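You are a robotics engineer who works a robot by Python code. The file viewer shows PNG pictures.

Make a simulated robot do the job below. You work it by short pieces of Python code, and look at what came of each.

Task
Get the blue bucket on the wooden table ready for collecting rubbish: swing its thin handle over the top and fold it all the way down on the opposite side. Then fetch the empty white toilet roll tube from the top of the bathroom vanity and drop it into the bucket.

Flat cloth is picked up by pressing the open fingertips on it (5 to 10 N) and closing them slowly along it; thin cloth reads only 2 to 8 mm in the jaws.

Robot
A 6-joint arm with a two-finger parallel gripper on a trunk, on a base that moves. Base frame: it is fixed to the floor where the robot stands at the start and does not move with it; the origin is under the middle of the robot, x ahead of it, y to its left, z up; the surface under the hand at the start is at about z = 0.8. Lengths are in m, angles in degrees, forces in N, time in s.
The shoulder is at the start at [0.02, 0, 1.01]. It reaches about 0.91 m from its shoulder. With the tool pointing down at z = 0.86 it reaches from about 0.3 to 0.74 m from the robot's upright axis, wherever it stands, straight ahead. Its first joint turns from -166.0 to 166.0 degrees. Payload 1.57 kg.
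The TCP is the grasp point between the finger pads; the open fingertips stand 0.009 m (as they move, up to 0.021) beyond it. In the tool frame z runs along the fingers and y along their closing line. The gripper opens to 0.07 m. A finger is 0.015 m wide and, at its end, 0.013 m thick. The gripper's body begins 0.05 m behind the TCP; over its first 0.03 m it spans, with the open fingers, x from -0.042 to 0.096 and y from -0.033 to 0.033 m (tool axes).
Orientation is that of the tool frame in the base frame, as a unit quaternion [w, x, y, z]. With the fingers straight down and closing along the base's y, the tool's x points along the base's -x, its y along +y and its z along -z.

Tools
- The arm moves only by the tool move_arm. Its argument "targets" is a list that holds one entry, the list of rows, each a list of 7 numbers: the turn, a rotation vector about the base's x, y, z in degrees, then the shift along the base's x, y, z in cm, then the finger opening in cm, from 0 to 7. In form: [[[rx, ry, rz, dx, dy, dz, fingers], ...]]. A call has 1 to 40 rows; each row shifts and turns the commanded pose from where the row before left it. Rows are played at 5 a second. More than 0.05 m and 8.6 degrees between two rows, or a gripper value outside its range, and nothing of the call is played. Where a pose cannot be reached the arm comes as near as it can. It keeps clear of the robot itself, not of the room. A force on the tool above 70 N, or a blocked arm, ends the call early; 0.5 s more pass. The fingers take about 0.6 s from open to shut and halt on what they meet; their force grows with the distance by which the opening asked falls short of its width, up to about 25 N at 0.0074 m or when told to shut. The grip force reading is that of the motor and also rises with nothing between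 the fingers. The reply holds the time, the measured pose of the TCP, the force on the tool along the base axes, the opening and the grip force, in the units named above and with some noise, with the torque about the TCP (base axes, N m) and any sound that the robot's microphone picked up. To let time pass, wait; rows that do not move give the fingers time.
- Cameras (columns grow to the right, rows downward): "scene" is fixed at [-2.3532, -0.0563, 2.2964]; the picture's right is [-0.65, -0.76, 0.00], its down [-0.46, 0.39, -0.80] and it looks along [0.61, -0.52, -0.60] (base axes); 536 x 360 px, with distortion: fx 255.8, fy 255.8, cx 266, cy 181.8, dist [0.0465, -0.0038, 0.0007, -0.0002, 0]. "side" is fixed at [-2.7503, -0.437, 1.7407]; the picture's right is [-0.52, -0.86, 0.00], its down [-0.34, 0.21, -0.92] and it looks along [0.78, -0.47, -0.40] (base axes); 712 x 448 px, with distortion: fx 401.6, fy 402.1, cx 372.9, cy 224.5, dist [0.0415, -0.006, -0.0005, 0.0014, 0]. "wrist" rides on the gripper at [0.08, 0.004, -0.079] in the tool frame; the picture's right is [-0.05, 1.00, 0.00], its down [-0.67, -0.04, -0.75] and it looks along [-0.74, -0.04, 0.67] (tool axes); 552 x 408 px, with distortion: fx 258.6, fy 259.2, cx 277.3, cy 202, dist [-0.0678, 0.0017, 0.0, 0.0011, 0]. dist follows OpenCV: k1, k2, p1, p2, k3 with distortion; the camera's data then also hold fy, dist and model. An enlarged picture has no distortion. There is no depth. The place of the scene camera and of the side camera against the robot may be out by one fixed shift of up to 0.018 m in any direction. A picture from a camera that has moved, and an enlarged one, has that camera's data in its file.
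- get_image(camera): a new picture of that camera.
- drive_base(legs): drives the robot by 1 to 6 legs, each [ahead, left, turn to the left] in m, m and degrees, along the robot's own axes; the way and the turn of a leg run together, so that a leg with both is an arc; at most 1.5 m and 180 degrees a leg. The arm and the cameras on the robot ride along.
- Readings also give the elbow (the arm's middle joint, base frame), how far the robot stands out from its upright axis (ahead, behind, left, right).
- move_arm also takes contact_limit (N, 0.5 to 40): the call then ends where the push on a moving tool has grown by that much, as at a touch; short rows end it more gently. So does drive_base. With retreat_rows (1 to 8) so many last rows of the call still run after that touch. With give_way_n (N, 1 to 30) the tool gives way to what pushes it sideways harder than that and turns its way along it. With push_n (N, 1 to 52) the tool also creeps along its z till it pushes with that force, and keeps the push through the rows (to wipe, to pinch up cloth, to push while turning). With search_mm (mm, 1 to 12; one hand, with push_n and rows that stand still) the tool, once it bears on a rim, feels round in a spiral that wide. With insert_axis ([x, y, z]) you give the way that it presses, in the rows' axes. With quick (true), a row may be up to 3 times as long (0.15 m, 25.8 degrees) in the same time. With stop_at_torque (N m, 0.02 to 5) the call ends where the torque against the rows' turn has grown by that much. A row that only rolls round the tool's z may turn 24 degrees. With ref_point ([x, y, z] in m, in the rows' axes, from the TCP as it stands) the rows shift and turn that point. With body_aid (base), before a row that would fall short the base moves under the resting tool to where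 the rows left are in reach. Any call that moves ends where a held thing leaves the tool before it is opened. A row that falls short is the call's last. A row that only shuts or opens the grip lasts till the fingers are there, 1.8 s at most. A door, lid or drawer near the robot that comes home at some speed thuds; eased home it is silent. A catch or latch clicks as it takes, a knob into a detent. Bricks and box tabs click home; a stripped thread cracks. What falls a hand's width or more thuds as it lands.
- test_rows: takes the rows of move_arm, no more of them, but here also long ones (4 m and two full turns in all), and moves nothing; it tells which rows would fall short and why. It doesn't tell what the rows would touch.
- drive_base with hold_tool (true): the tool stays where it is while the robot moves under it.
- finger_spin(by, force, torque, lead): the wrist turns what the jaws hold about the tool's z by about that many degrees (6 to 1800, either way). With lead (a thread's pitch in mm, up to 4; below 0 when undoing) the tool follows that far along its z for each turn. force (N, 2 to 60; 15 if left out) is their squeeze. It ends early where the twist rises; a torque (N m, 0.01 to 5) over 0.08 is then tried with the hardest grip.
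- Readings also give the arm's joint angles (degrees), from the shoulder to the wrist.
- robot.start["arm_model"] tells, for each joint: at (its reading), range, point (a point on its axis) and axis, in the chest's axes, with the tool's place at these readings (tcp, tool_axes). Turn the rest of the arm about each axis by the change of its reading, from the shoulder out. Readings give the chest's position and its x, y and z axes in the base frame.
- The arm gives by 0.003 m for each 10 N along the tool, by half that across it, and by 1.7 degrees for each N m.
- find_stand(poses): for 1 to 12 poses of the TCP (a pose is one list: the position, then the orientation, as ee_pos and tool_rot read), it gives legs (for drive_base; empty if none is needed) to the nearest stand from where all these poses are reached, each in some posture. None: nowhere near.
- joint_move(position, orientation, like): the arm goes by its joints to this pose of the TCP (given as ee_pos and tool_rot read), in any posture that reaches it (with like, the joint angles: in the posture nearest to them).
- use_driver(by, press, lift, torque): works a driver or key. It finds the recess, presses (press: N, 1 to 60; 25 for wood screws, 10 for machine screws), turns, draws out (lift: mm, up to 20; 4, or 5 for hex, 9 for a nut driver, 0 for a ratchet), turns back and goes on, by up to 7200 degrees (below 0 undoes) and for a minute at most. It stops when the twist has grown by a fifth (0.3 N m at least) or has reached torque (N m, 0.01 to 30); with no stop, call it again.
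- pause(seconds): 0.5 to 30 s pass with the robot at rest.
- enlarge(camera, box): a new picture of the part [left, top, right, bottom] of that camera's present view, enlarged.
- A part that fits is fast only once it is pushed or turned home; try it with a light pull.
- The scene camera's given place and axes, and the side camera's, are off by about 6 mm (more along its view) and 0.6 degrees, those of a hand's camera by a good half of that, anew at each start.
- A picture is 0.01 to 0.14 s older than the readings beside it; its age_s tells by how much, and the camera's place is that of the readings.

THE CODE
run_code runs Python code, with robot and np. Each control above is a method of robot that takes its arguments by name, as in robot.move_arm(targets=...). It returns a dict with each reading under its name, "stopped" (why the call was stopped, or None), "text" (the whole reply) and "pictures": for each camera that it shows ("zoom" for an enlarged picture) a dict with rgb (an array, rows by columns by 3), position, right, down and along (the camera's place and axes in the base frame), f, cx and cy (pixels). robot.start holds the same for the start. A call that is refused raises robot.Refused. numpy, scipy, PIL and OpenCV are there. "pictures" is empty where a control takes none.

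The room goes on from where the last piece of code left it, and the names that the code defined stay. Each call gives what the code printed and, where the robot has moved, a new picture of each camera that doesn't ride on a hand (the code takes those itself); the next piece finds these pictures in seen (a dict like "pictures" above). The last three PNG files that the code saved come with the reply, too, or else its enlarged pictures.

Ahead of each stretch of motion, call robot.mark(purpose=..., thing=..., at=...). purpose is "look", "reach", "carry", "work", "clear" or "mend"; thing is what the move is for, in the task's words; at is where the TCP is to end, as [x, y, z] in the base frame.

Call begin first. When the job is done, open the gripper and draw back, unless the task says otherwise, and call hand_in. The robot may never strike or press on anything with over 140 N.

Request:
begin()

```text
The code runs in /workdir/runs/start0.
clock: 0.0
ee_pos: [0.3641, -0.3048, 1.2301]
tool_rot: [0.001, 0.0, 1.0, -0.001]
contact_force: [-0.1, 0.1, 0.4]
ft_torque: [-0.02, 0.03, -0.03]
gripper_width: 0.0694
grasp_force: 0.1
joint angles: [41.5, 10.7, 0.0, 75.3, -0.1, 93.9, -41.5]
elbow: [0.0976, -0.0698, 1.36]
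robot x, y, heading: [-0.0011, 0.0017, -0.0]
stands out: [0.419, 0.325, 0.296, 0.36]
chest position: [0.0011, -0.0007, 1.0089]
chest axes: [[1.0, 0.0, -0.0008], [0.0, 1.0, 0.0003], [0.0008, -0.0003, 1.0]]
at 0 s; pictures: scene, side
```

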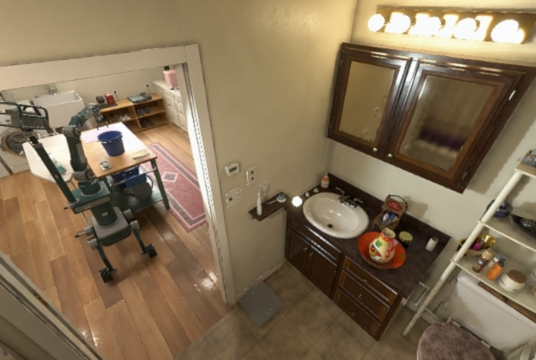

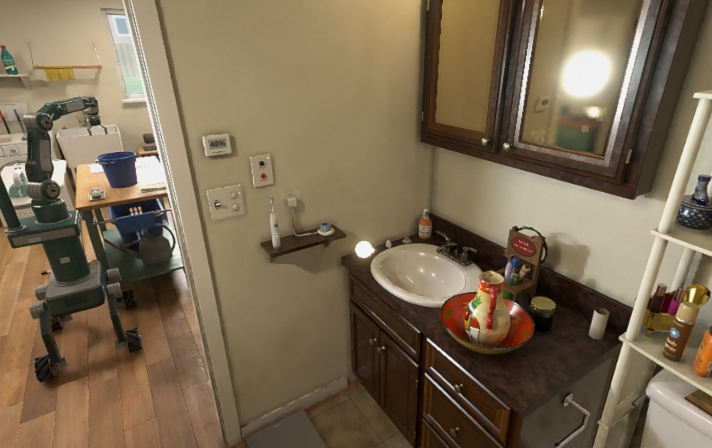

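```python
import numpy as np, cv2
from PIL import Image
print(robot.start.keys())
print(robot.start['arm_model'])
print(robot.start['text'])
def save(p,name,scale=1):
    im=Image.fromarray(p['rgb'])
    if scale!=1: im=im.resize((int(im.width*scale),int(im.height*scale)),Image.LANCZOS)
    im.save(name)
w=robot.get_image(camera='wrist')
print(w.keys())
w0=w['pictures']['wrist']
print({k:v for k,v in w0.items() if k!='rgb'})
save(w0,'w0.png',2)
z=robot.enlarge(camera='side',box=[60,120,180,230])['pictures']['zoom']; zs0=z
print({k:v for k,v in z.items() if k!='rgb'}, z['rgb'].shape)
save(z,'z1.png')
z=robot.enlarge(camera='scene',box=[70,110,170,190])['pictures']['zoom']; zc0=z
save(z,'z2.png')
```

```text
dict_keys(['stopped', 'text', 'clock', 'ee_pos', 'tool_rot', 'contact_force', 'ft_torque', 'gripper_width', 'grasp_force', 'joint angles', 'elbow', 'robot x, y, heading', 'stands out', 'chest position', 'chest axes', 'pictures', 'arm_model'])
{'at': [41.53, 10.66, 0.0, 75.32, -0.05, 93.85, -41.49], 'range': [[-164.0, 164.0], [-84.0, 118.0], [0.0, 0.0], [2.0, 147.0], [-164.0, 164.0], [-115.0, 115.0], [-172.0, 172.0]], 'point': [[0.0193, 0.0003, -0.1664], [0.0192, 0.0003, 0.0011], [0.0341, -0.013, 0.1079], [0.097, -0.0688, 0.3501], [0.1805, -0.1427, 0.3961], [0.3622, -0.3037, 0.4134], [0.3623, -0.3039, 0.3434]], 'axis': [[0.0008, -0.0003, -1.0], [0.6631, 0.7486, 0.0003], [0.0, 0.0, 0.0], [0.6631, 0.7486, 0.0003], [0.7467, -0.6614, 0.0709], [0.6631, 0.7485, -0.0006], [0.0023, -0.0029, -1.0]], 'slides': [False, False, False, False, False, False, False], 'tcp': [0.3626, -0.3042, 0.2223], 'tool_axes': [[-1.0, 0.0008, -0.0023], [0.0008, 1.0, -0.0029], [0.0023, -0.0029, -1.0]]}
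clock: 0.0
ee_pos: [0.3641, -0.3048, 1.2301]
tool_rot: [0.001, 0.0, 1.0, -0.001]
contact_force: [-0.1, 0.1, 0.4]
ft_torque: [-0.02, 0.03, -0.03]
gripper_width: 0.0694
grasp_force: 0.1
joint angles: [41.5, 10.7, 0.0, 75.3, -0.1, 93.9, -41.5]
elbow: [0.0976, -0.0698, 1.36]
robot x, y, heading: [-0.0011, 0.0017, -0.0]
stands out: [0.419, 0.325, 0.296, 0.36]
chest position: [0.0011, -0.0007, 1.0089]
chest axes: [[1.0, 0.0, -0.0008], [0.0, 1.0, 0.0003], [0.0008, -0.0003, 1.0]]
dict_keys(['stopped', 'text', 'taken', 'pictures'])
{'position': array([ 0.2847, -0.3015,  1.3073]), 'right': array([ 0.0526,  0.9986, -0.0043]), 'down': array([ 0.6667, -0.0319,  0.7446]), 'along': array([ 0.7435, -0.042 , -0.6675]), 'f': 258.6, 'cx': 277.3, 'cy': 202.0, 'fy': 259.2, 'dist': array([-0.0678,  0.0017,  0.    ,  0.0011,  0.    ]), 'model': 'radial', 'age_s': 0.026}
{'position': array([-2.7503, -0.437 ,  1.7407]), 'right': array([-0.518 , -0.8554,  0.    ]), 'down': array([-0.3449,  0.2089, -0.9151]), 'along': array([ 0.7828, -0.4741, -0.4032]), 'f': 1659.1, 'cx': 1384.7, 'cy': 426.2, 'age_s': 0.088} (449, 712, 3)
at 0 s; pictures: w0.png, z1.png, z2.png
```

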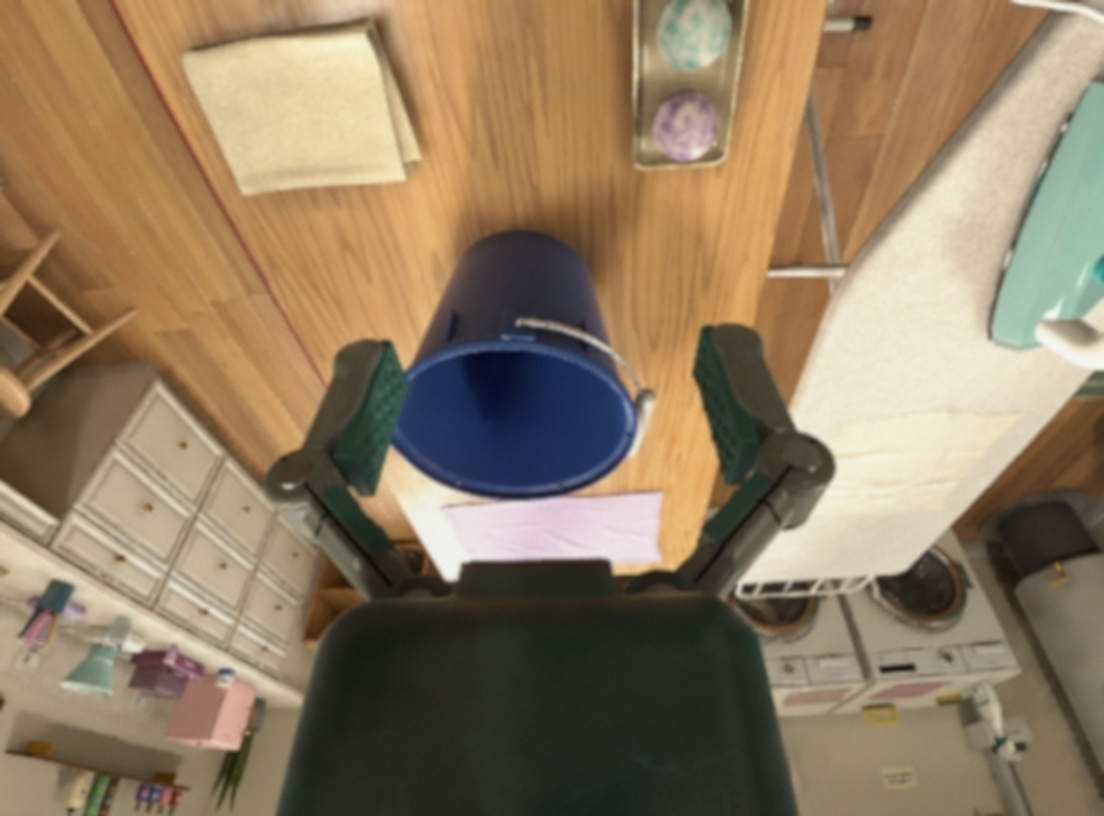

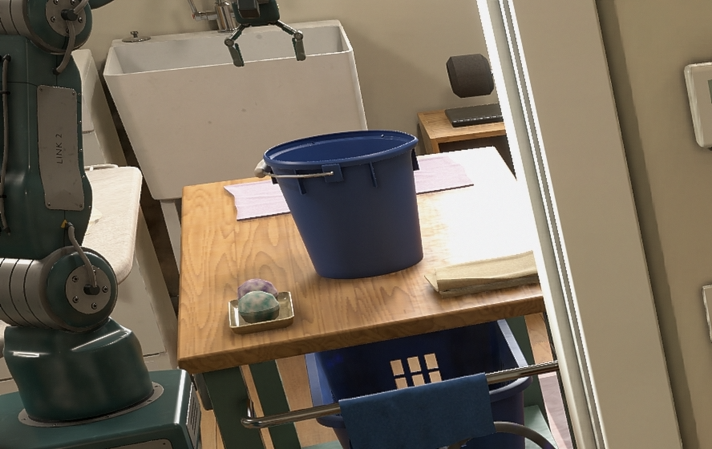

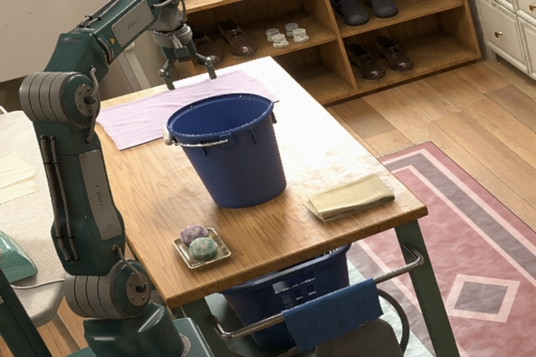

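```python
zw=robot.enlarge(camera='wrist',box=[185,130,345,260])['pictures']['zoom']
save(zw,'a.png',2)
zs=robot.enlarge(camera='side',box=[85,140,150,195])['pictures']['zoom']
save(zs,'b.png',2)
zc=robot.enlarge(camera='scene',box=[88,122,136,162])['pictures']['zoom']
save(zc,'c.png',2)
for z in (zw,zs,zc): print({k:v for k,v in z.items() if k!='rgb'}, z['rgb'].shape)
```

```text
{'position': array([ 0.2847, -0.3015,  1.3073]), 'right': array([ 0.0526,  0.9986, -0.0043]), 'down': array([ 0.6667, -0.0319,  0.7446]), 'along': array([ 0.7435, -0.042 , -0.6675]), 'f': 807.6, 'cx': 315.6, 'cy': 227.6, 'age_s': 0.026} (411, 552, 3)
{'position': array([-2.7503, -0.437 ,  1.7407]), 'right': array([-0.518 , -0.8554,  0.    ]), 'down': array([-0.3449,  0.2089, -0.9151]), 'along': array([ 0.7828, -0.4741, -0.4032]), 'f': 3310.7, 'cx': 2431.8, 'cy': 686.6, 'age_s': 0.088} (449, 712, 3)
{'position': array([-2.3532, -0.0563,  2.2964]), 'right': array([-0.6477, -0.7619,  0.    ]), 'down': array([-0.4579,  0.3892, -0.7993]), 'along': array([ 0.609 , -0.5177, -0.601 ]), 'f': 2311.5, 'cx': 1634.8, 'cy': 533.3, 'age_s': 0.129} (357, 536, 3)
at 0 s; pictures: a.png, b.png, c.png
```

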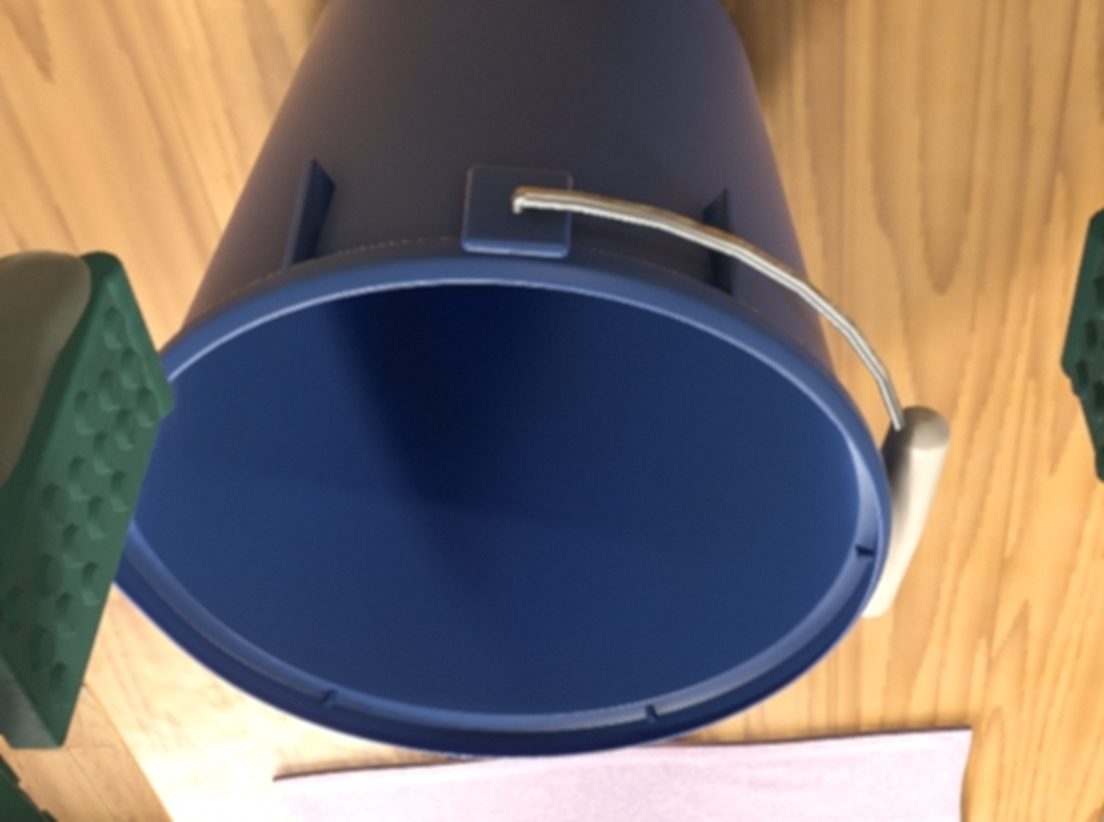

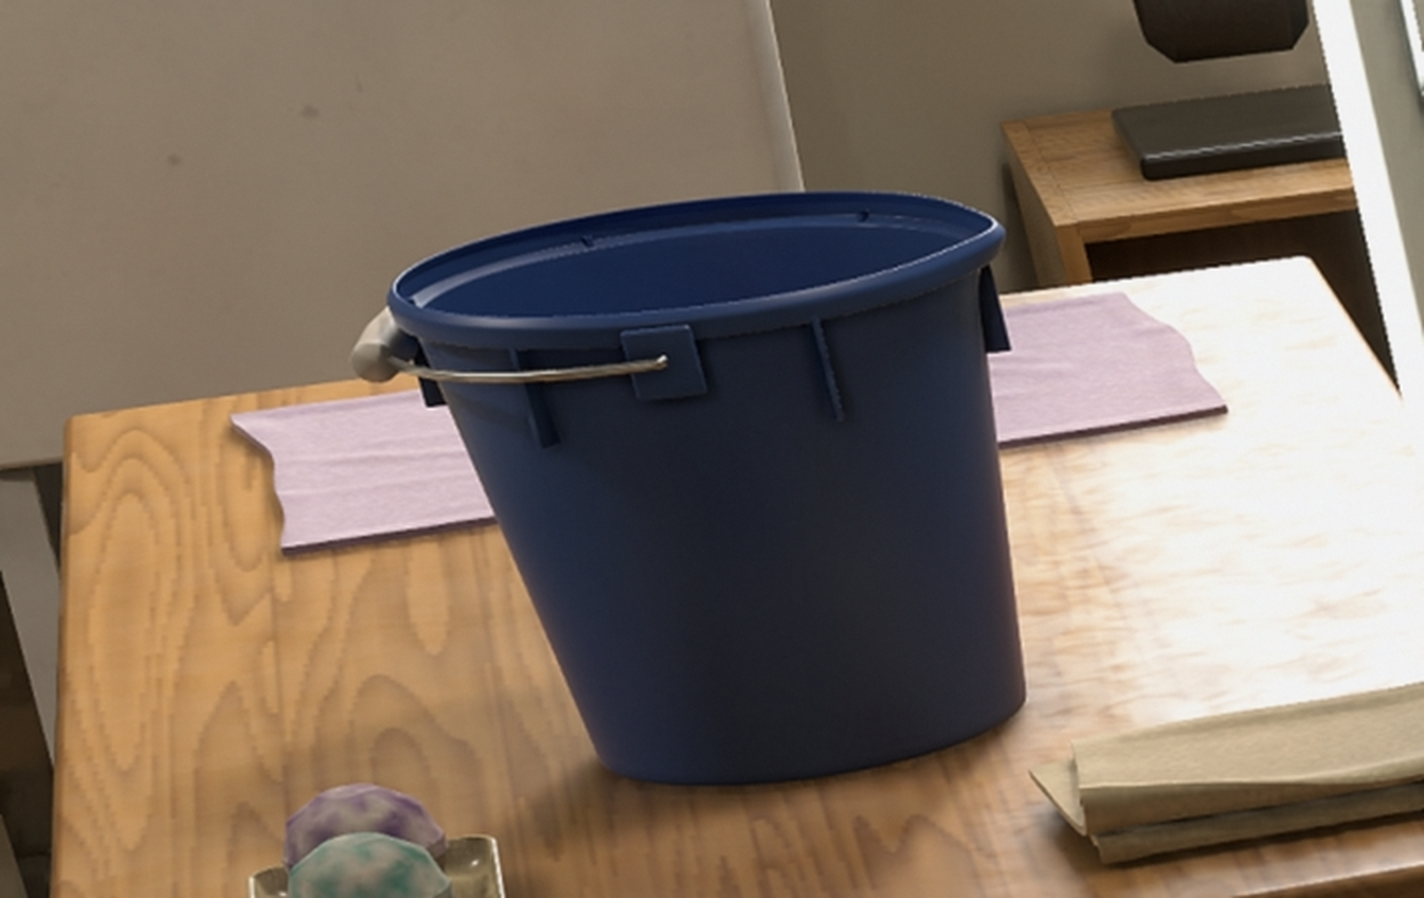

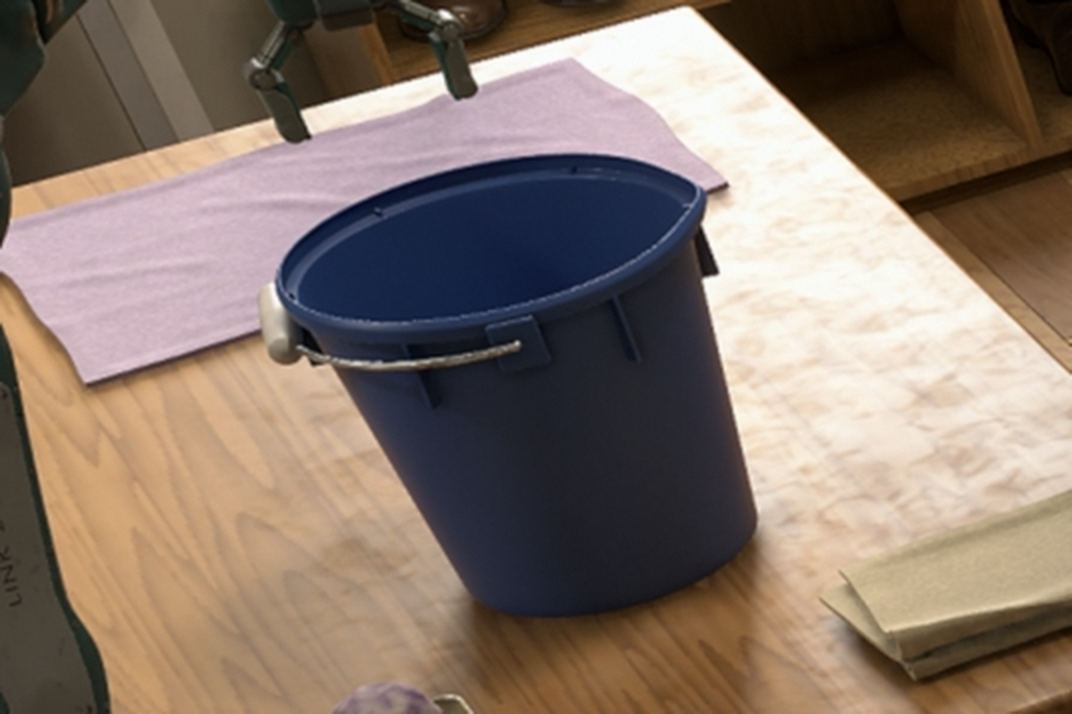

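```python
from scipy.spatial.transform import Rotation as Rot
from scipy.optimize import least_squares
np.set_printoptions(precision=4,suppress=True)
def K(p):
    return np.array([[p['f'],0,p['cx']],[0,p.get('fy',p['f']),p['cy']],[0,0,1.]])
def ray(p,u,v,s=1):
    if s!=1: u=(u+0.5)/s-0.5; v=(v+0.5)/s-0.5
    d=p.get('dist',None)
    if d is not None:
        x,y=cv2.undistortPoints(np.array([[[u,v]]],float),K(p),np.array(d,float))[0,0]
    else:
        x=(u-p['cx'])/p['f']; y=(v-p['cy'])/p.get('fy',p['f'])
    r=x*np.array(p['right'])+y*np.array(p['down'])+np.array(p['along'])
    return np.array(p['position'],float), r/np.linalg.norm(r)
def proj(p,X,s=1):
    X=np.atleast_2d(X)-np.array(p['position'])
    c=np.stack([X@p['right'],X@p['down'],X@p['along']],1)
    d=p.get('dist',None)
    uv=cv2.projectPoints(c.reshape(-1,1,3),np.zeros(3),np.zeros(3),K(p),np.array(d,float) if d is not None else np.zeros(5))[0][:,0]
    return (uv+0.5)*s-0.5
def tri(*rays):
    A=np.zeros((3,3));b=np.zeros(3)
    for o,d in rays:
        M=np.eye(3)-np.outer(d,d);A+=M;b+=M@o
    X=np.linalg.solve(A,b)
    return X,[round(float(np.linalg.norm(np.cross(X-o,d))),4) for o,d in rays]
def onz(r,z):
    o,d=r; return o+d*(z-o[2])/d[2]
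print('pivot',tri(ray(zw,519,195,2),ray(zs,663,360,2),ray(zc,518,346,2)))
print('gripnear',tri(ray(zw,926,427,2),ray(zs,372,362,2),ray(zc,283,348,2)))
print(tri(ray(zw,519,195,2),ray(zs,663,360,2)),tri(ray(zw,519,195,2),ray(zc,518,346,2)))
# notches
print('notch1',tri(ray(zw,652,712,2),ray(zs,587,241,2),ray(zc,378,212,2)))
print('notch2',tri(ray(zw,328,697,2),ray(zs,864,216,2),ray(zc,575,171,2)))
print('notch3',tri(ray(zw,865,550,2),ray(zs,412,300,2),ray(zc,292,298,2)))
# finger tips for calibration
tcp=np.array(robot.start['ee_pos'])
for sgn in (1,-1):
    P=tcp+np.array([0,sgn*0.0415,-0.009])
    print(proj(zc,P,2),proj(zs0,P),proj(w0,P,2))
```

```text
pivot (array([ 0.5191, -0.3561,  1.0088]), [0.0151, 0.023, 0.0368])
gripnear (array([ 0.593 , -0.2523,  1.0126]), [0.0132, 0.0278, 0.0349])
(array([ 0.5301, -0.3383,  1.0004]), [0.0047, 0.0047]) (array([ 0.5215, -0.3672,  1.0113]), [0.0256, 0.0256])
notch1 (array([ 0.6988, -0.3335,  1.0311]), [0.0167, 0.0254, 0.0374])
notch2 (array([ 0.7178, -0.4415,  1.017 ]), [0.0175, 0.0236, 0.0405])
notch3 (array([ 0.6198, -0.2694,  1.0304]), [0.0146, 0.0263, 0.0342])
[[194.2839 173.8329]] [[245.1468  62.4516]] [[745.4639 348.8071]]
[[367.4679 128.567 ]] [[307.5917  56.9023]] [[381.2669 361.9129]]
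at 0 s; pictures: none, as the robot has not moved
```

```python
gs=robot.enlarge(camera='side',box=[70,100,125,145])['pictures']['zoom']
gc=robot.enlarge(camera='scene',box=[80,105,120,135])['pictures']['zoom']
gw=robot.enlarge(camera='wrist',box=[120,140,430,310])['pictures']['zoom']
save(gs,'a.png',2);save(gc,'b.png',2);save(gw,'c.png',2)
for sgn in (1,-1):
    P=tcp+np.array([0,sgn*0.0415,-0.009])
    print(proj(gs,P,2),proj(gc,P,2),proj(gw,P,2))
```

```text
[[607.4941 689.8033]] [[352.0619 627.2731]] [[891.3695 232.0656]]
[[912.7067 662.6797]] [[582.5095 567.0401]] [[262.0254 254.6869]]
at 0 s; pictures: a.png, b.png, c.png
```

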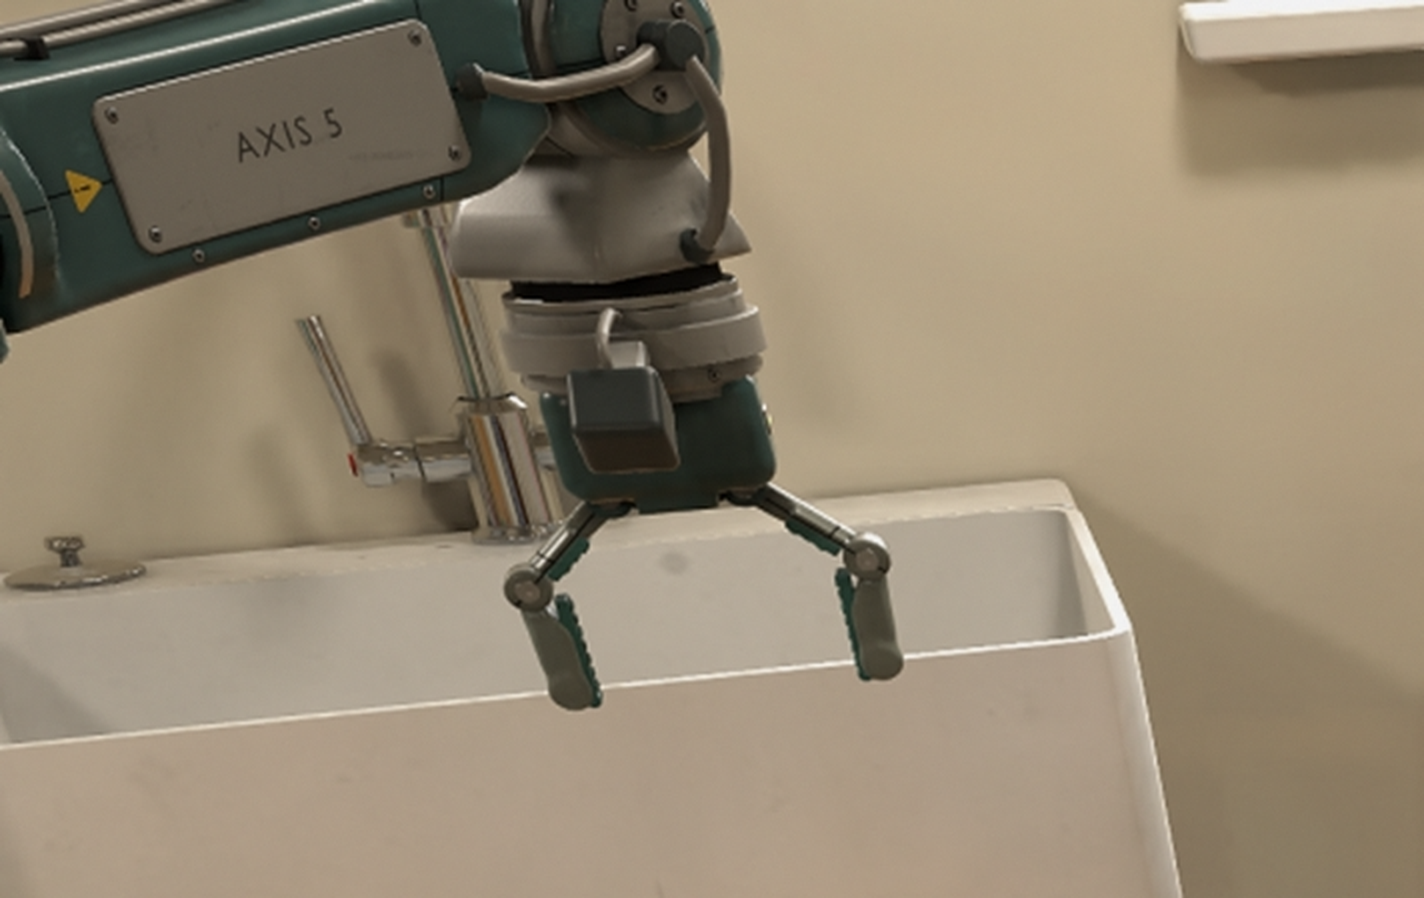

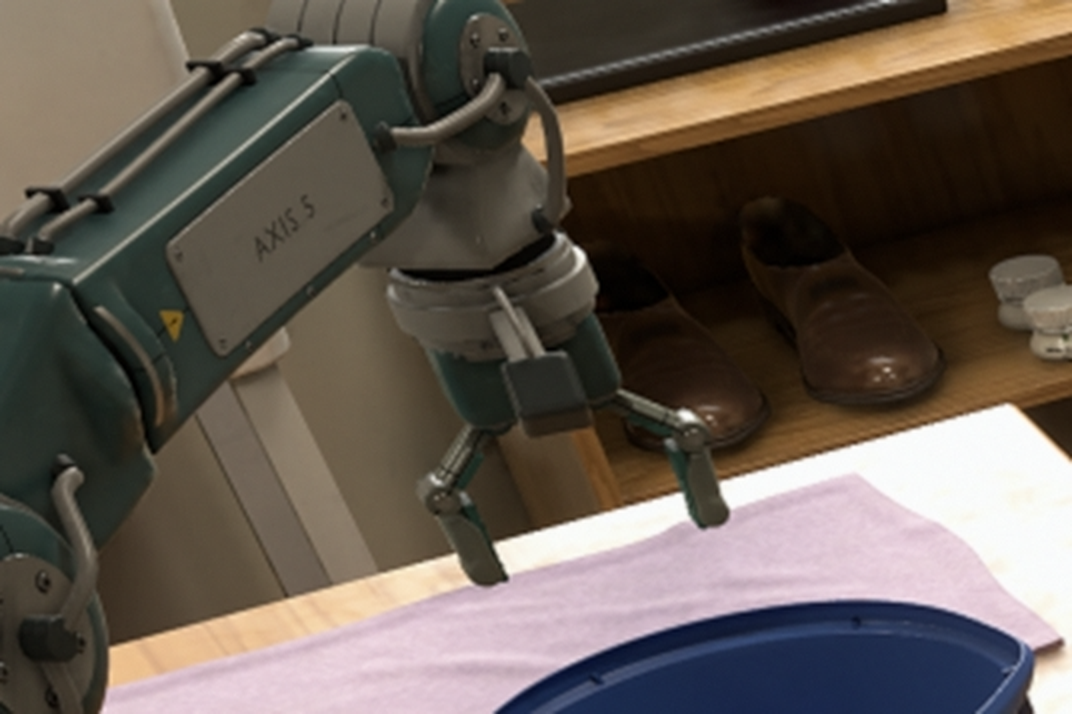

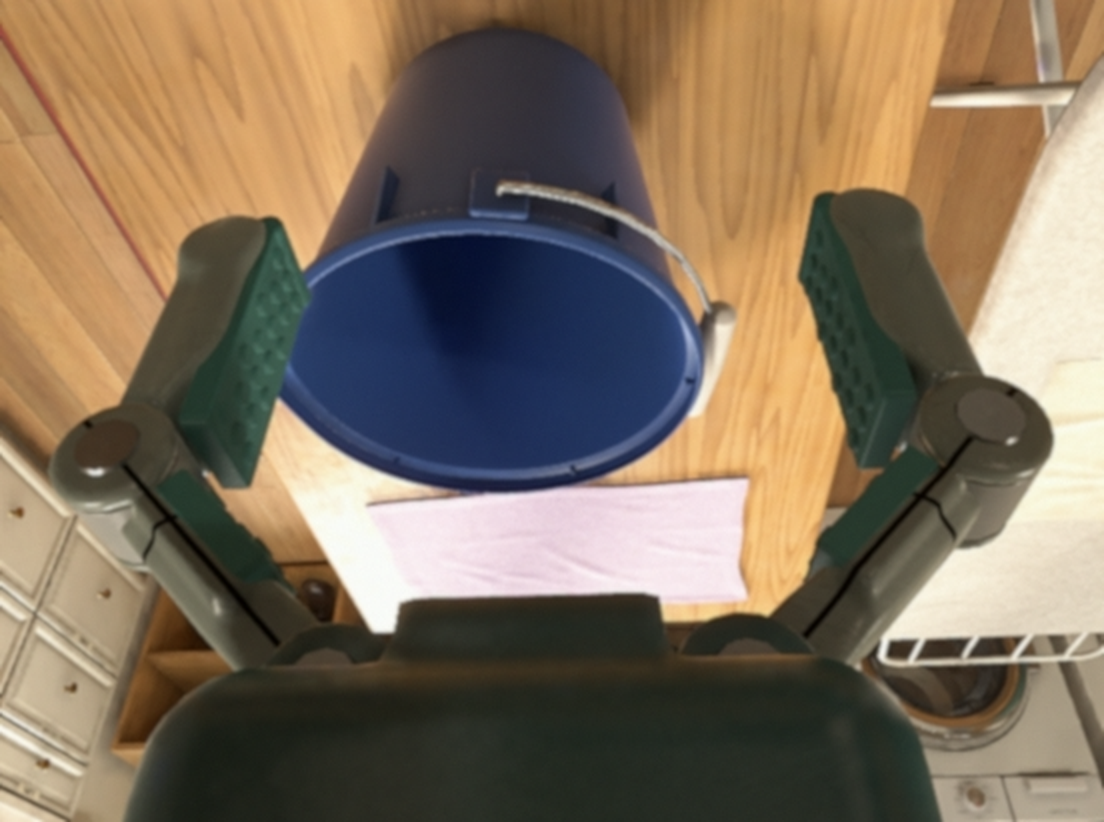

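```python
def q2R(q): return Rot.from_quat([q[1],q[2],q[3],q[0]])
def R2q(R):
    q=R.as_quat(); return [q[3],q[0],q[1],q[2]]
def corr(p,rv,dp=np.zeros(3)):
    q=dict(p); R=Rot.from_rotvec(rv)
    for k in('right','down','along'): q[k]=R.apply(p[k])
    q['position']=np.array(p['position'])+dp
    return q
def wcorr(p,x):  # correction in camera axes
    M=np.stack([p['right'],p['down'],p['along']],1)
    return corr(p,M@x[:3],M@x[3:])
R0=q2R(robot.start['tool_rot'])
pts=np.array([[0.0075,-0.035,0.009],[-0.0075,-0.035,0.009],[0.0075,0.035,0.009],[-0.0075,0.035,0.009]])
obs=np.array([[277,219],[310,291],[818,195],[798,272]])
print(proj(gw,tcp+R0.apply(pts),2))
def f(x): return np.r_[((proj(wcorr(gw,x),tcp+R0.apply(pts),2)-obs)/4).ravel(),x[:3]/np.radians(0.3),x[3:]/0.003]
xw=least_squares(f,np.zeros(6),x_scale=0.01).x; print(np.degrees(xw[:3]),xw[3:],f(xw))
tips=tcp+np.array([[0,0.0415,-0.009],[0,-0.0415,-0.009]])
def fitcam(p,obs):
    def f(x): return np.r_[((proj(corr(p,x[:3],x[3:]),tips,2)-obs)/3).ravel(),x[:3]/np.radians(0.5),x[3:]/0.011]
    x=least_squares(f,np.zeros(6),x_scale=0.01).x; print(np.degrees(x[:3]),x[3:],f(x)); return x
xs=fitcam(gs,np.array([[582,707],[884,679]])); xc=fitcam(gc,np.array([[490,582],[712,524]]))
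S=lambda p:corr(p,xs[:3],xs[3:]); C=lambda p:corr(p,xc[:3],xc[3:]); W=lambda p:wcorr(p,xw)
for n,a,b,c in [('pivot',(519,195),(663,360),(518,346)),('gripnear',(926,427),(372,362),(283,348)),('n1',(652,712),(587,241),(378,212)),('n2',(328,697),(864,216),(575,171)),('n3',(865,550),(412,300),(292,298))]:
    print(n,tri(ray(W(zw),*a,2),ray(S(zs),*b,2),ray(C(zc),*c,2)))
```

```text
[[294.1741 210.3145]
 [323.9667 292.6609]
 [851.348  188.3978]
 [830.5242 274.7021]]
[-0.0443  0.0598  0.0878] [ 0.003  -0.0001 -0.0036] [ 0.2801 -1.1016 -0.3695  0.7958 -0.2204 -0.5646  0.4939  1.015  -0.1477
  0.1994  0.2927  1.0156 -0.0393 -1.2104]
[ 0.0579 -0.0656 -0.1402] [-0.0022 -0.0013  0.001 ] [-0.6013 -0.0405  0.6287  0.0379  0.1157 -0.1312 -0.2805 -0.2002 -0.1209
  0.0865]
[0.3408 0.0516 0.7438] [-0.0017  0.0081  0.0001] [-0.719   0.2065  0.68   -0.1721  0.6816  0.1033  1.4876 -0.154   0.7359
  0.013 ]
pivot (array([ 0.5281, -0.3407,  1.0045]), [0.0016, 0.0017, 0.0006])
gripnear (array([ 0.6216, -0.2343,  0.9992]), [0.0011, 0.0019, 0.0026])
n1 (array([ 0.742 , -0.3182,  1.0141]), [0.002, 0.0013, 0.0019])
n2 (array([ 0.7312, -0.4264,  1.0122]), [0.0027, 0.0014, 0.0013])
n3 (array([ 0.656 , -0.2517,  1.0147]), [0.0013, 0.0014, 0.0003])
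at 0 s; pictures: none, as the robot has not moved
```

```python
def circ(c,r,n=720):
    t=np.linspace(0,2*np.pi,n); return np.c_[c[0]+r*np.cos(t),c[1]+r*np.sin(t),np.full(n,c[2])]
rw=[(120,585),(200,660),(300,718),(400,747),(500,758),(600,752),(700,728),(800,678),(860,612),(882,540),(400,287),(480,280),(600,290),(700,320),(800,380),(300,310),(220,350)]
rs=[(394,292),(450,252),(550,222),(700,198),(850,191),(950,201),(999,228),(900,272),(750,301),(600,317),(480,318)]
rc=[(279,280),(330,217),(420,175),(560,153),(650,164),(704,198),(640,260),(540,299),(420,320),(330,313)]
def f(x):
    P=circ(x[:3],x[3]); out=[]
    for p,o in((W(zw),rw),(S(zs),rs),(C(zc),rc)):
        uv=proj(p,P,2)
        out+= [np.min(np.linalg.norm(uv-np.array(a),axis=1)) for a in o]
    return np.array(out)
r=least_squares(f,[0.64,-0.36,1.02,0.115],x_scale=0.01,diff_step=1e-3); print(r.x,r.fun.round(1)); rim=r.x
for z in (0.995,0.9992,1.003):
    print(z,onz(ray(W(zw),926,427,2),z),onz(ray(W(zw),872,603,2),z),onz(ray(W(zw),519,195,2),z+0.005))
def overlay(p,curves,name,s=2):
    im=np.array(Image.fromarray(p['rgb']).resize((p['rgb'].shape[1]*s,p['rgb'].shape[0]*s),Image.LANCZOS)).copy()
    for P in curves:
        P=np.atleast_2d(P)
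        P=P[((P-p['position'])@p['along'])>0.02]
        if len(P)==0: continue
        uv=proj(p,P,s)
        if len(uv)==1: cv2.drawMarker(im,tuple(uv[0].round().astype(int)),(255,0,0),cv2.MARKER_CROSS,12,1)
        else: cv2.polylines(im,[np.clip(uv,-5000,5000).round().astype(np.int32)],False,(0,255,0),1,cv2.LINE_AA)
    Image.fromarray(im).save(name)
overlay(W(zw),[circ(rim[:3],rim[3])],'a.png');overlay(S(zs),[circ(rim[:3],rim[3])],'b.png')
```

```text
[ 0.6495 -0.3588  1.0208  0.1107] [ 1.5  9.5  7.2  6.9  6.5  6.6  5.7  1.5  1.7  4.9  5.3  1.5  4.5  6.7
  7.6  8.1 13.1  0.9  0.7  3.6  5.2  5.3  6.3 22.8  0.2  3.3  2.6  1.2
  0.4  2.2  5.5  3.8  2.6 16.3  2.1  5.8  6.2  7.2]
0.995 [ 0.625  -0.2329  0.995 ] [ 0.7087 -0.2434  0.995 ] [ 0.5311 -0.3397  1.    ]
0.9992 [ 0.6204 -0.2337  0.9992] [ 0.703  -0.2442  0.9992] [ 0.5277 -0.3392  1.0042]
1.003 [ 0.6163 -0.2345  1.003 ] [ 0.6978 -0.2448  1.003 ] [ 0.5246 -0.3386  1.008 ]
at 0 s; pictures: a.png, b.png
```

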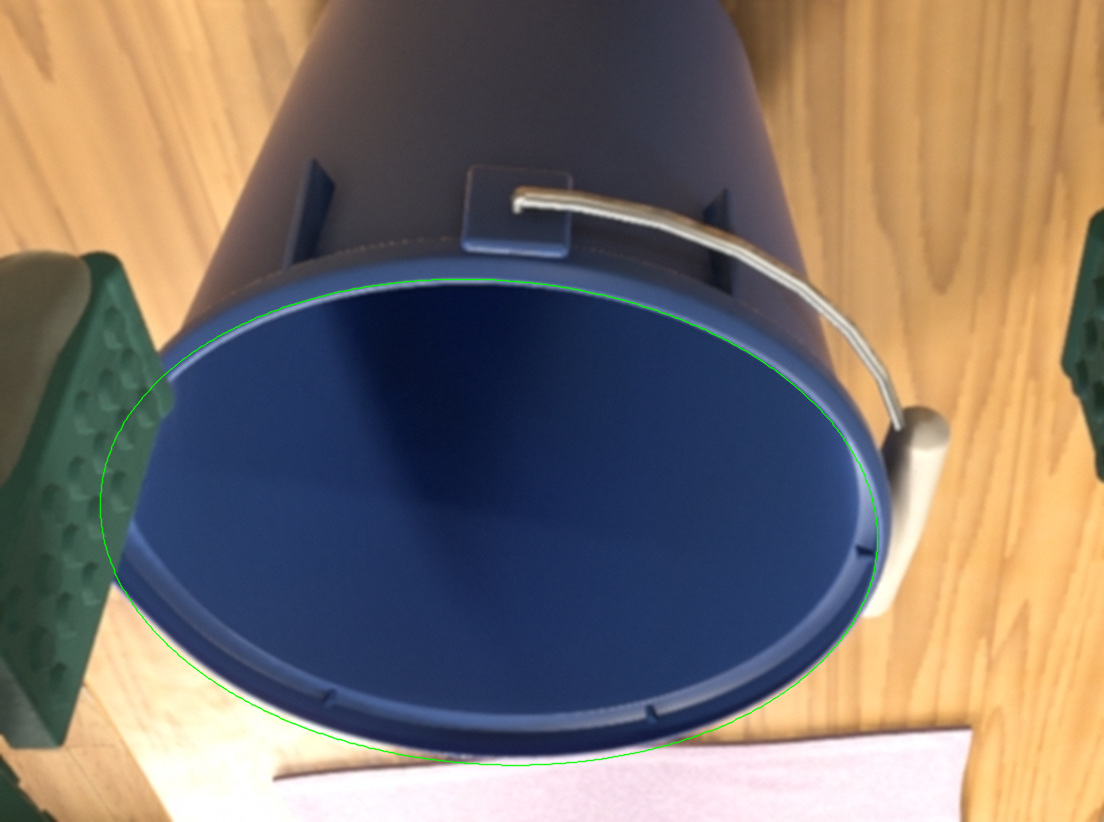

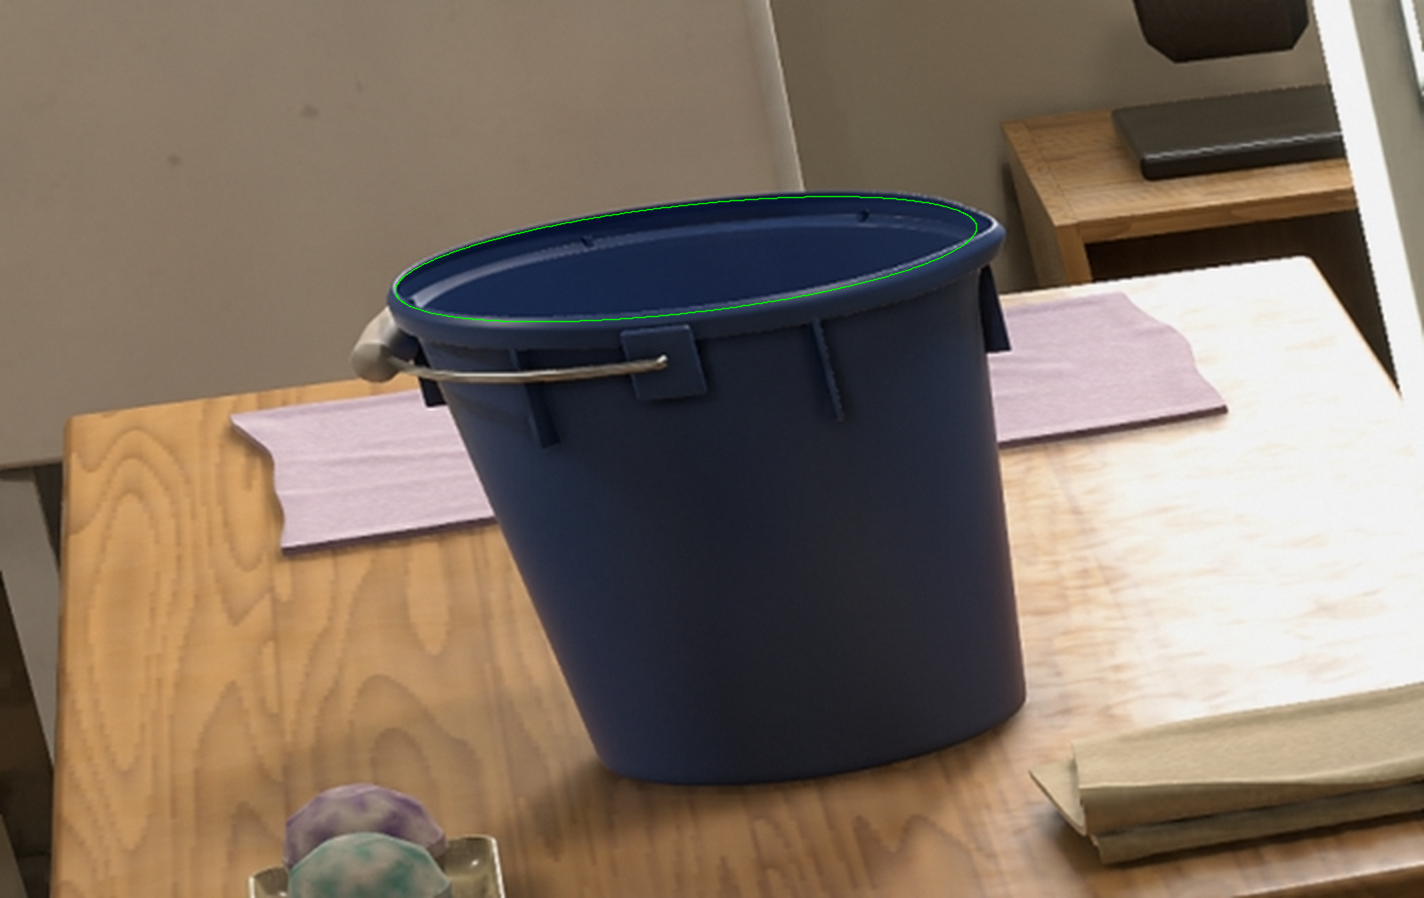

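```python
am=robot.start['arm_model']
AT=np.array(am['at']);PT=np.array(am['point']);AX=np.array(am['axis']);RG=np.array(am['range'])
JI=[0,1,3,4,5,6]
def fk(q,full=False):
    R=np.eye(3);t=np.zeros(3);pts=[]
    for i in JI:
        pts.append(R@PT[i]+t)
        Ri=Rot.from_rotvec(AX[i]/np.linalg.norm(AX[i])*np.radians(q[i]-AT[i])).as_matrix()
        ti=PT[i]-Ri@PT[i]
        t=R@ti+t;R=R@Ri
    p=R@np.array(am['tcp'])+t; Rt=R@np.array(am['tool_axes']).T
    return (p,Rt,np.array(pts)) if full else (p,Rt)
def ik(p,R,q0,chest):
    cp,cR=chest
    pl=cR.T@(p-cp);Rl=cR.T@R.as_matrix()
    def f(x):
        q=np.zeros(7);q[JI]=x;a,b=fk(q)
        return np.r_[(a-pl)*10,Rot.from_matrix(b@Rl.T).as_rotvec()]
    r=least_squares(f,np.array(q0,float)[JI]);q=np.zeros(7);q[JI]=r.x
    return q,np.linalg.norm(r.fun)
def chest_of(s): return np.array(s['chest position']),np.array(s['chest axes']).T
st=robot.start
def hframe(yaw):
    a=np.array([np.cos(np.radians(yaw)),np.sin(np.radians(yaw)),0]); return a,np.cross([0,0,1],a)
Hc=np.array([0.647,-0.357,1.0045]); Hyaw=-7.7
def hpose(th,phi,aa,rr,back=0):
    a,b=hframe(Hyaw); r=np.cos(np.radians(th))*b+np.sin(np.radians(th))*np.array([0,0,1.])
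    c,s=np.cos(np.radians(phi)),np.sin(np.radians(phi))
    z=c*a-s*r; x=-s*a-c*r; y=np.cross(z,x)
    return Hc+aa*a+rr*r-back*z, Rot.from_matrix(np.stack([x,y,z],1))
for phi in (45,60,73):
    print(phi); q,e=ik(*hpose(90,phi,-0.03,0.121,0.013),AT,chest_of(st)); qm=q
    for seq in ([90,60,30,-3],[120,150,183,200]):
        q=qm
        for th in seq:
            q,e=ik(*hpose(th,phi,-0.03,0.121,0.013),q,chest_of(st)); print(th,q.round(0),round(e,3),(fk(q,True)[2][4]+chest_of(st)[0]).round(2))
for uv in[(830,300),(1000,330),(1060,130),(1040,335)]:
    print(uv,onz(ray(W(w0),*uv,2),0.85),onz(ray(W(w0),*uv,2),0.97))
# table corners
print(tri(ray(S(zs0),541,306),ray(C(zc0),400,215)))
print('cloth corner',tri(ray(W(w0),662,492,2),ray(S(zs),283,548,2),ray(C(zc),86,382,2)))
for uv in[(168,300),(427,207),(271,56)]: print(onz(ray(C(zc0),*uv),0.82))
for uv in[(180,360),(184,186),(495,147)]: print(onz(ray(S(zs0),*uv),0.82))
```

```text
45
90 [ 36.  28.   0.  74.  31.  41. -46.] 0.0 [ 0.47 -0.33  1.27]
60 [ 23.  21.   0.  91. -29.  18.  -5.] 0.0 [ 0.49 -0.2   1.23]
30 [  12.   25.    0.  102. -107.   35.   58.] 0.0 [ 0.5  -0.11  1.14]
-3 [   8.   40.    0.  106. -131.   68.   63.] 0.0 [ 0.51 -0.07  0.99]
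120 [ 47.  44.   0.  54.  52.  66. -42.] 0.0 [ 0.46 -0.47  1.23]
150 [ 53.  64.   0.  31.  70.  85. -26.] 0.0 [ 0.44 -0.56  1.14]
183 [55. 86.  0. 12. 92. 91. -5.] 0.02 [ 0.44 -0.59  0.99]
200 [ 54.  95.   0.   6. 104.  92.   4.] 0.0 [ 0.44 -0.58  0.91]
60
90 [ 34.  36.   0.  57.  15.  61. -31.] 0.0 [ 0.52 -0.34  1.3 ]
60 [ 20.  26.   0.  79. -29.  41.  -5.] 0.0 [ 0.54 -0.19  1.26]
30 [  9.  29.   0.  92. -82.  48.  36.] 0.0 [ 0.55 -0.08  1.15]
-3 [   5.   45.    0.   96. -113.   75.   53.] 0.0 [ 0.56 -0.04  0.99]
120 [ 46.  64.   0.  12.  41.  93. -23.] 0.008 [ 0.49 -0.49  1.26]
150 [ 53.  73.   0.  12.  66.  92. -16.] 0.197 [ 0.45 -0.56  1.15]
183 [55. 86.  0. 12. 92. 94. -5.] 0.267 [ 0.44 -0.59  0.99]
200 [ 54.  92.   0.  12. 105.  96.   1.] 0.241 [ 0.44 -0.58  0.91]
73
90 [ 33.  47.   0.  34.   7.  83. -25.] 0.0 [ 0.56 -0.34  1.32]
60 [ 19.  33.   0.  65. -28.  60.  -6.] 0.0 [ 0.58 -0.19  1.28]
30 [  7.  35.   0.  80. -70.  62.  25.] 0.0 [ 0.59 -0.07  1.16]
-3 [   3.   50.    0.   85. -101.   83.   45.] 0.0 [ 0.6  -0.03  0.99]
120 [ 45.  63.   0.  12.  36.  95. -23.] 0.211 [ 0.5  -0.47  1.27]
150 [ 52.  73.   0.  12.  63.  94. -16.] 0.407 [ 0.46 -0.56  1.16]
183 [55. 86.  0. 12. 92. 96. -5.] 0.481 [ 0.44 -0.59  0.99]
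200 [ 54.  92.   0.  12. 106.  98.   1.] 0.453 [ 0.45 -0.58  0.9 ]
(830, 300) [ 0.6376 -0.0142  0.85  ] [ 0.5447 -0.0884  0.97  ]
(1000, 330) [0.6879 0.2136 0.85  ] [0.582 0.08  0.97 ]
(1060, 130) [0.4529 0.1401 0.85  ] [0.4083 0.0256 0.97  ]
(1040, 335) [0.6974 0.2727 0.85  ] [0.589  0.1236 0.97  ]
(array([ 0.3256, -0.608 ,  0.7822]), [0.0088, 0.0088])
cloth corner (array([ 1.0842, -0.1499,  0.8116]), [0.0017, 0.0014, 0.0031])
[ 0.2459 -0.0868  0.82  ]
[ 0.262  -0.6671  0.82  ]
[ 1.4344 -0.6338  0.82  ]
[ 0.2089 -0.0947  0.82  ]
[ 1.3837 -0.0548  0.82  ]
[ 1.4057 -0.6354  0.82  ]
at 0 s; pictures: none, as the robot has not moved
```

```python
from scipy.spatial.transform import Slerp
def pose_of(s): return np.array(s['ee_pos']),q2R(s['tool_rot'])
def rows_of(p0,R0,poses,g):
    rows=[];g=np.broadcast_to(g,(len(poses),))
    for (p,R),gi in zip(poses,g):
        rows.append([*np.degrees((R*R0.inv()).as_rotvec()),*((p-p0)*100),gi]);p0,R0=p,R
    return [[float(v) for v in r] for r in rows]
def ease(n,k=0.2):
    t=(np.arange(n)+0.5)/n; v=np.minimum(1,np.minimum(t,1-t)/k+0.15); return np.cumsum(v)/v.sum()
def bez(P,t):
    P=[np.array(a,float) for a in P]
    while len(P)>1: P=[a*(1-t)+b*t for a,b in zip(P[:-1],P[1:])]
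    return P[0]
def slerp(Ra,Rb,t): return Rot.from_rotvec((Rb*Ra.inv()).as_rotvec()*t)*Ra
def chk(rows):
    r=np.array(rows);print(len(r),'rows; max turn',np.linalg.norm(r[:,:3],axis=1).max().round(1),'max shift',np.linalg.norm(r[:,3:6],axis=1).max().round(2))
def show(s):
    print({k:s[k] for k in('stopped','clock','ee_pos','tool_rot','contact_force','ft_torque','gripper_width','grasp_force','joint angles','robot x, y, heading') if k in s})
PHI=40
pg,Rg=hpose(-2.5,PHI,-0.03,0.121,0.019+0.045)
p0,R0=pose_of(st)
app=[(bez([p0,[0.47,-0.2,1.16],pg],t),slerp(R0,Rg,t)) for t in ease(20)]
q=AT
for p,R in app:
    q,e=ik(p,R,q,chest_of(st));cam=p+R.apply([0.08,0,-0.079]);print(p,q.round(0),round(e,3),cam)
sw=[hpose(th,PHI,-0.03,0.121,0.019) for th in np.linspace(-2.5,190,30)]
for p,R in sw:
    q,e=ik(p,R,q,chest_of(st));print(p,q.round(0),round(e,3))
rows=rows_of(p0,R0,app[1::2]+sw,4.5);chk(rows)
print(robot.test_rows(targets=[rows])['text'])
```

```text
[ 0.3675 -0.3015  1.2278] [ 41.  10.   0.  77.  -1.  92. -41.] 0.0 [ 0.2866 -0.3001  1.3059]
[ 0.374  -0.2952  1.2234] [ 39.   9.   0.  79.  -2.  88. -41.] 0.0 [ 0.2918 -0.2918  1.2999]
[ 0.3837 -0.2863  1.2164] [ 36.   7.   0.  83.  -5.  83. -39.] 0.0 [ 0.2994 -0.2799  1.2906]
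[ 0.3962 -0.2754  1.207 ] [ 33.   5.   0.  88.  -8.  76. -37.] 0.0 [ 0.3093 -0.2655  1.2776]
[ 0.4089 -0.265   1.1969] [ 30.   3.   0.  92. -12.  70. -34.] 0.0 [ 0.3193 -0.2521  1.2635]
[ 0.4216 -0.2553  1.1861] [ 26.   2.   0.  96. -17.  63. -30.] 0.0 [ 0.3294 -0.2398  1.2486]
[ 0.4345 -0.2462  1.1748] [ 23.   1.   0. 100. -23.  57. -26.] 0.0 [ 0.3397 -0.2286  1.2326]
[ 0.4474 -0.2378  1.1628] [ 20.   1.   0. 104. -31.  52. -19.] 0.0 [ 0.3502 -0.2185  1.2159]
[ 0.4605 -0.2299  1.1501] [ 17.   1.   0. 107. -39.  47. -12.] 0.0 [ 0.3609 -0.2095  1.1982]
[ 0.4736 -0.2227  1.1369] [ 15.   2.   0. 110. -50.  43.  -3.] 0.0 [ 0.3719 -0.2017  1.1798]
[ 0.4869 -0.216   1.123 ] [ 12.   4.   0. 113. -62.  41.   8.] 0.0 [ 0.383  -0.1951  1.1607]
[ 0.5002 -0.21    1.1085] [ 10.   6.   0. 115. -75.  40.  20.] 0.0 [ 0.3945 -0.1896  1.1409]
[ 0.5136 -0.2046  1.0934] [  9.   9.   0. 117. -88.  41.  32.] 0.0 [ 0.4063 -0.1852  1.1205]
[ 0.5272 -0.1999  1.0776] [   8.   12.    0.  119. -100.   44.   43.] 0.0 [ 0.4184 -0.182   1.0996]
[ 0.5408 -0.1957  1.0612] [   7.   16.    0.  119. -110.   49.   51.] 0.0 [ 0.4308 -0.1799  1.0781]
[ 0.5546 -0.1922  1.0442] [   6.   21.    0.  119. -119.   54.   58.] 0.0 [ 0.4436 -0.179   1.0561]
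[ 0.5684 -0.1892  1.0265] [   6.   26.    0.  119. -126.   60.   63.] 0.0 [ 0.4567 -0.179   1.0338]
[ 0.5792 -0.1874  1.0124] [   6.   30.    0.  118. -131.   65.   66.] 0.0 [ 0.4671 -0.1798  1.0162]
[ 0.5865 -0.1864  1.0026] [   6.   33.    0.  117. -133.   69.   67.] 0.0 [ 0.4743 -0.1807  1.0042]
[ 0.5904 -0.1859  0.9974] [   6.   35.    0.  116. -135.   70.   68.] 0.0 [ 0.4781 -0.1813  0.9979]
[ 0.6207 -0.2191  0.9987] [   9.   38.    0.  109. -137.   66.   66.] 0.0
[ 0.6206 -0.2194  1.0141] [   9.   34.    0.  109. -134.   60.   68.] 0.0
[ 0.6204 -0.2213  1.0294] [  10.   31.    0.  109. -131.   53.   69.] 0.0
[ 0.6199 -0.2251  1.0444] [  11.   28.    0.  108. -128.   46.   69.] 0.0
[ 0.6191 -0.2305  1.0588] [  12.   25.    0.  107. -123.   39.   69.] 0.0
[ 0.6182 -0.2375  1.0725] [  14.   23.    0.  105. -118.   32.   68.] 0.0
[ 0.617  -0.2461  1.0853] [  16.   21.    0.  104. -111.   25.   64.] 0.0
[ 0.6157 -0.256   1.097 ] [  18.   20.    0.  101. -100.   19.   57.] 0.0
[ 0.6142 -0.2672  1.1074] [ 20.  19.   0.  99. -80.  14.  41.] 0.0
[ 0.6125 -0.2796  1.1165] [ 23.  19.   0.  96. -45.  11.  10.] 0.0
[ 0.6107 -0.2929  1.1241] [ 26.  20.   0.  93.  -8.  13. -24.] 0.0
[ 0.6088 -0.307   1.1301] [ 29.  21.   0.  90.  15.  17. -42.] 0.0
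[ 0.6068 -0.3217  1.1344] [ 32.  22.   0.  86.  27.  23. -50.] 0.0
[ 0.6048 -0.3368  1.1369] [ 35.  24.   0.  83.  35.  30. -54.] 0.0
[ 0.6027 -0.352   1.1377] [ 37.  26.   0.  79.  41.  36. -55.] 0.0
[ 0.6007 -0.3673  1.1367] [ 40.  29.   0.  75.  45.  42. -54.] 0.0
[ 0.5986 -0.3823  1.1339] [ 42.  32.   0.  71.  49.  48. -53.] 0.0
[ 0.5966 -0.3969  1.1294] [ 45.  35.   0.  67.  53.  53. -51.] 0.0
[ 0.5947 -0.4109  1.1232] [ 47.  39.   0.  63.  56.  59. -49.] 0.0
[ 0.593  -0.4241  1.1154] [ 48.  42.   0.  59.  59.  63. -46.] 0.0
[ 0.5913 -0.4363  1.1062] [ 50.  46.   0.  55.  63.  68. -43.] 0.0
[ 0.5898 -0.4474  1.0955] [ 51.  50.   0.  51.  66.  72. -40.] 0.0
[ 0.5885 -0.4572  1.0837] [ 53.  54.   0.  47.  70.  75. -36.] 0.0
[ 0.5874 -0.4656  1.0708] [ 54.  58.   0.  44.  73.  79. -33.] 0.0
[ 0.5864 -0.4724  1.057 ] [ 54.  62.   0.  41.  77.  81. -29.] 0.0
[ 0.5857 -0.4776  1.0424] [ 55.  66.   0.  38.  81.  84. -25.] 0.0
[ 0.5853 -0.4811  1.0274] [ 55.  69.   0.  36.  85.  86. -22.] 0.0
[ 0.585  -0.4828  1.0121] [ 55.  72.   0.  35.  89.  87. -19.] 0.0
[ 0.585  -0.4828  0.9967] [ 55.  75.   0.  34.  93.  88. -16.] 0.0
[ 0.5853 -0.481   0.9814] [ 55.  76.   0.  35.  97.  90. -14.] 0.0
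40 rows; max turn 11.6 max shift 4.5
every row is in reach
at 0 s; pictures: scene, side
```

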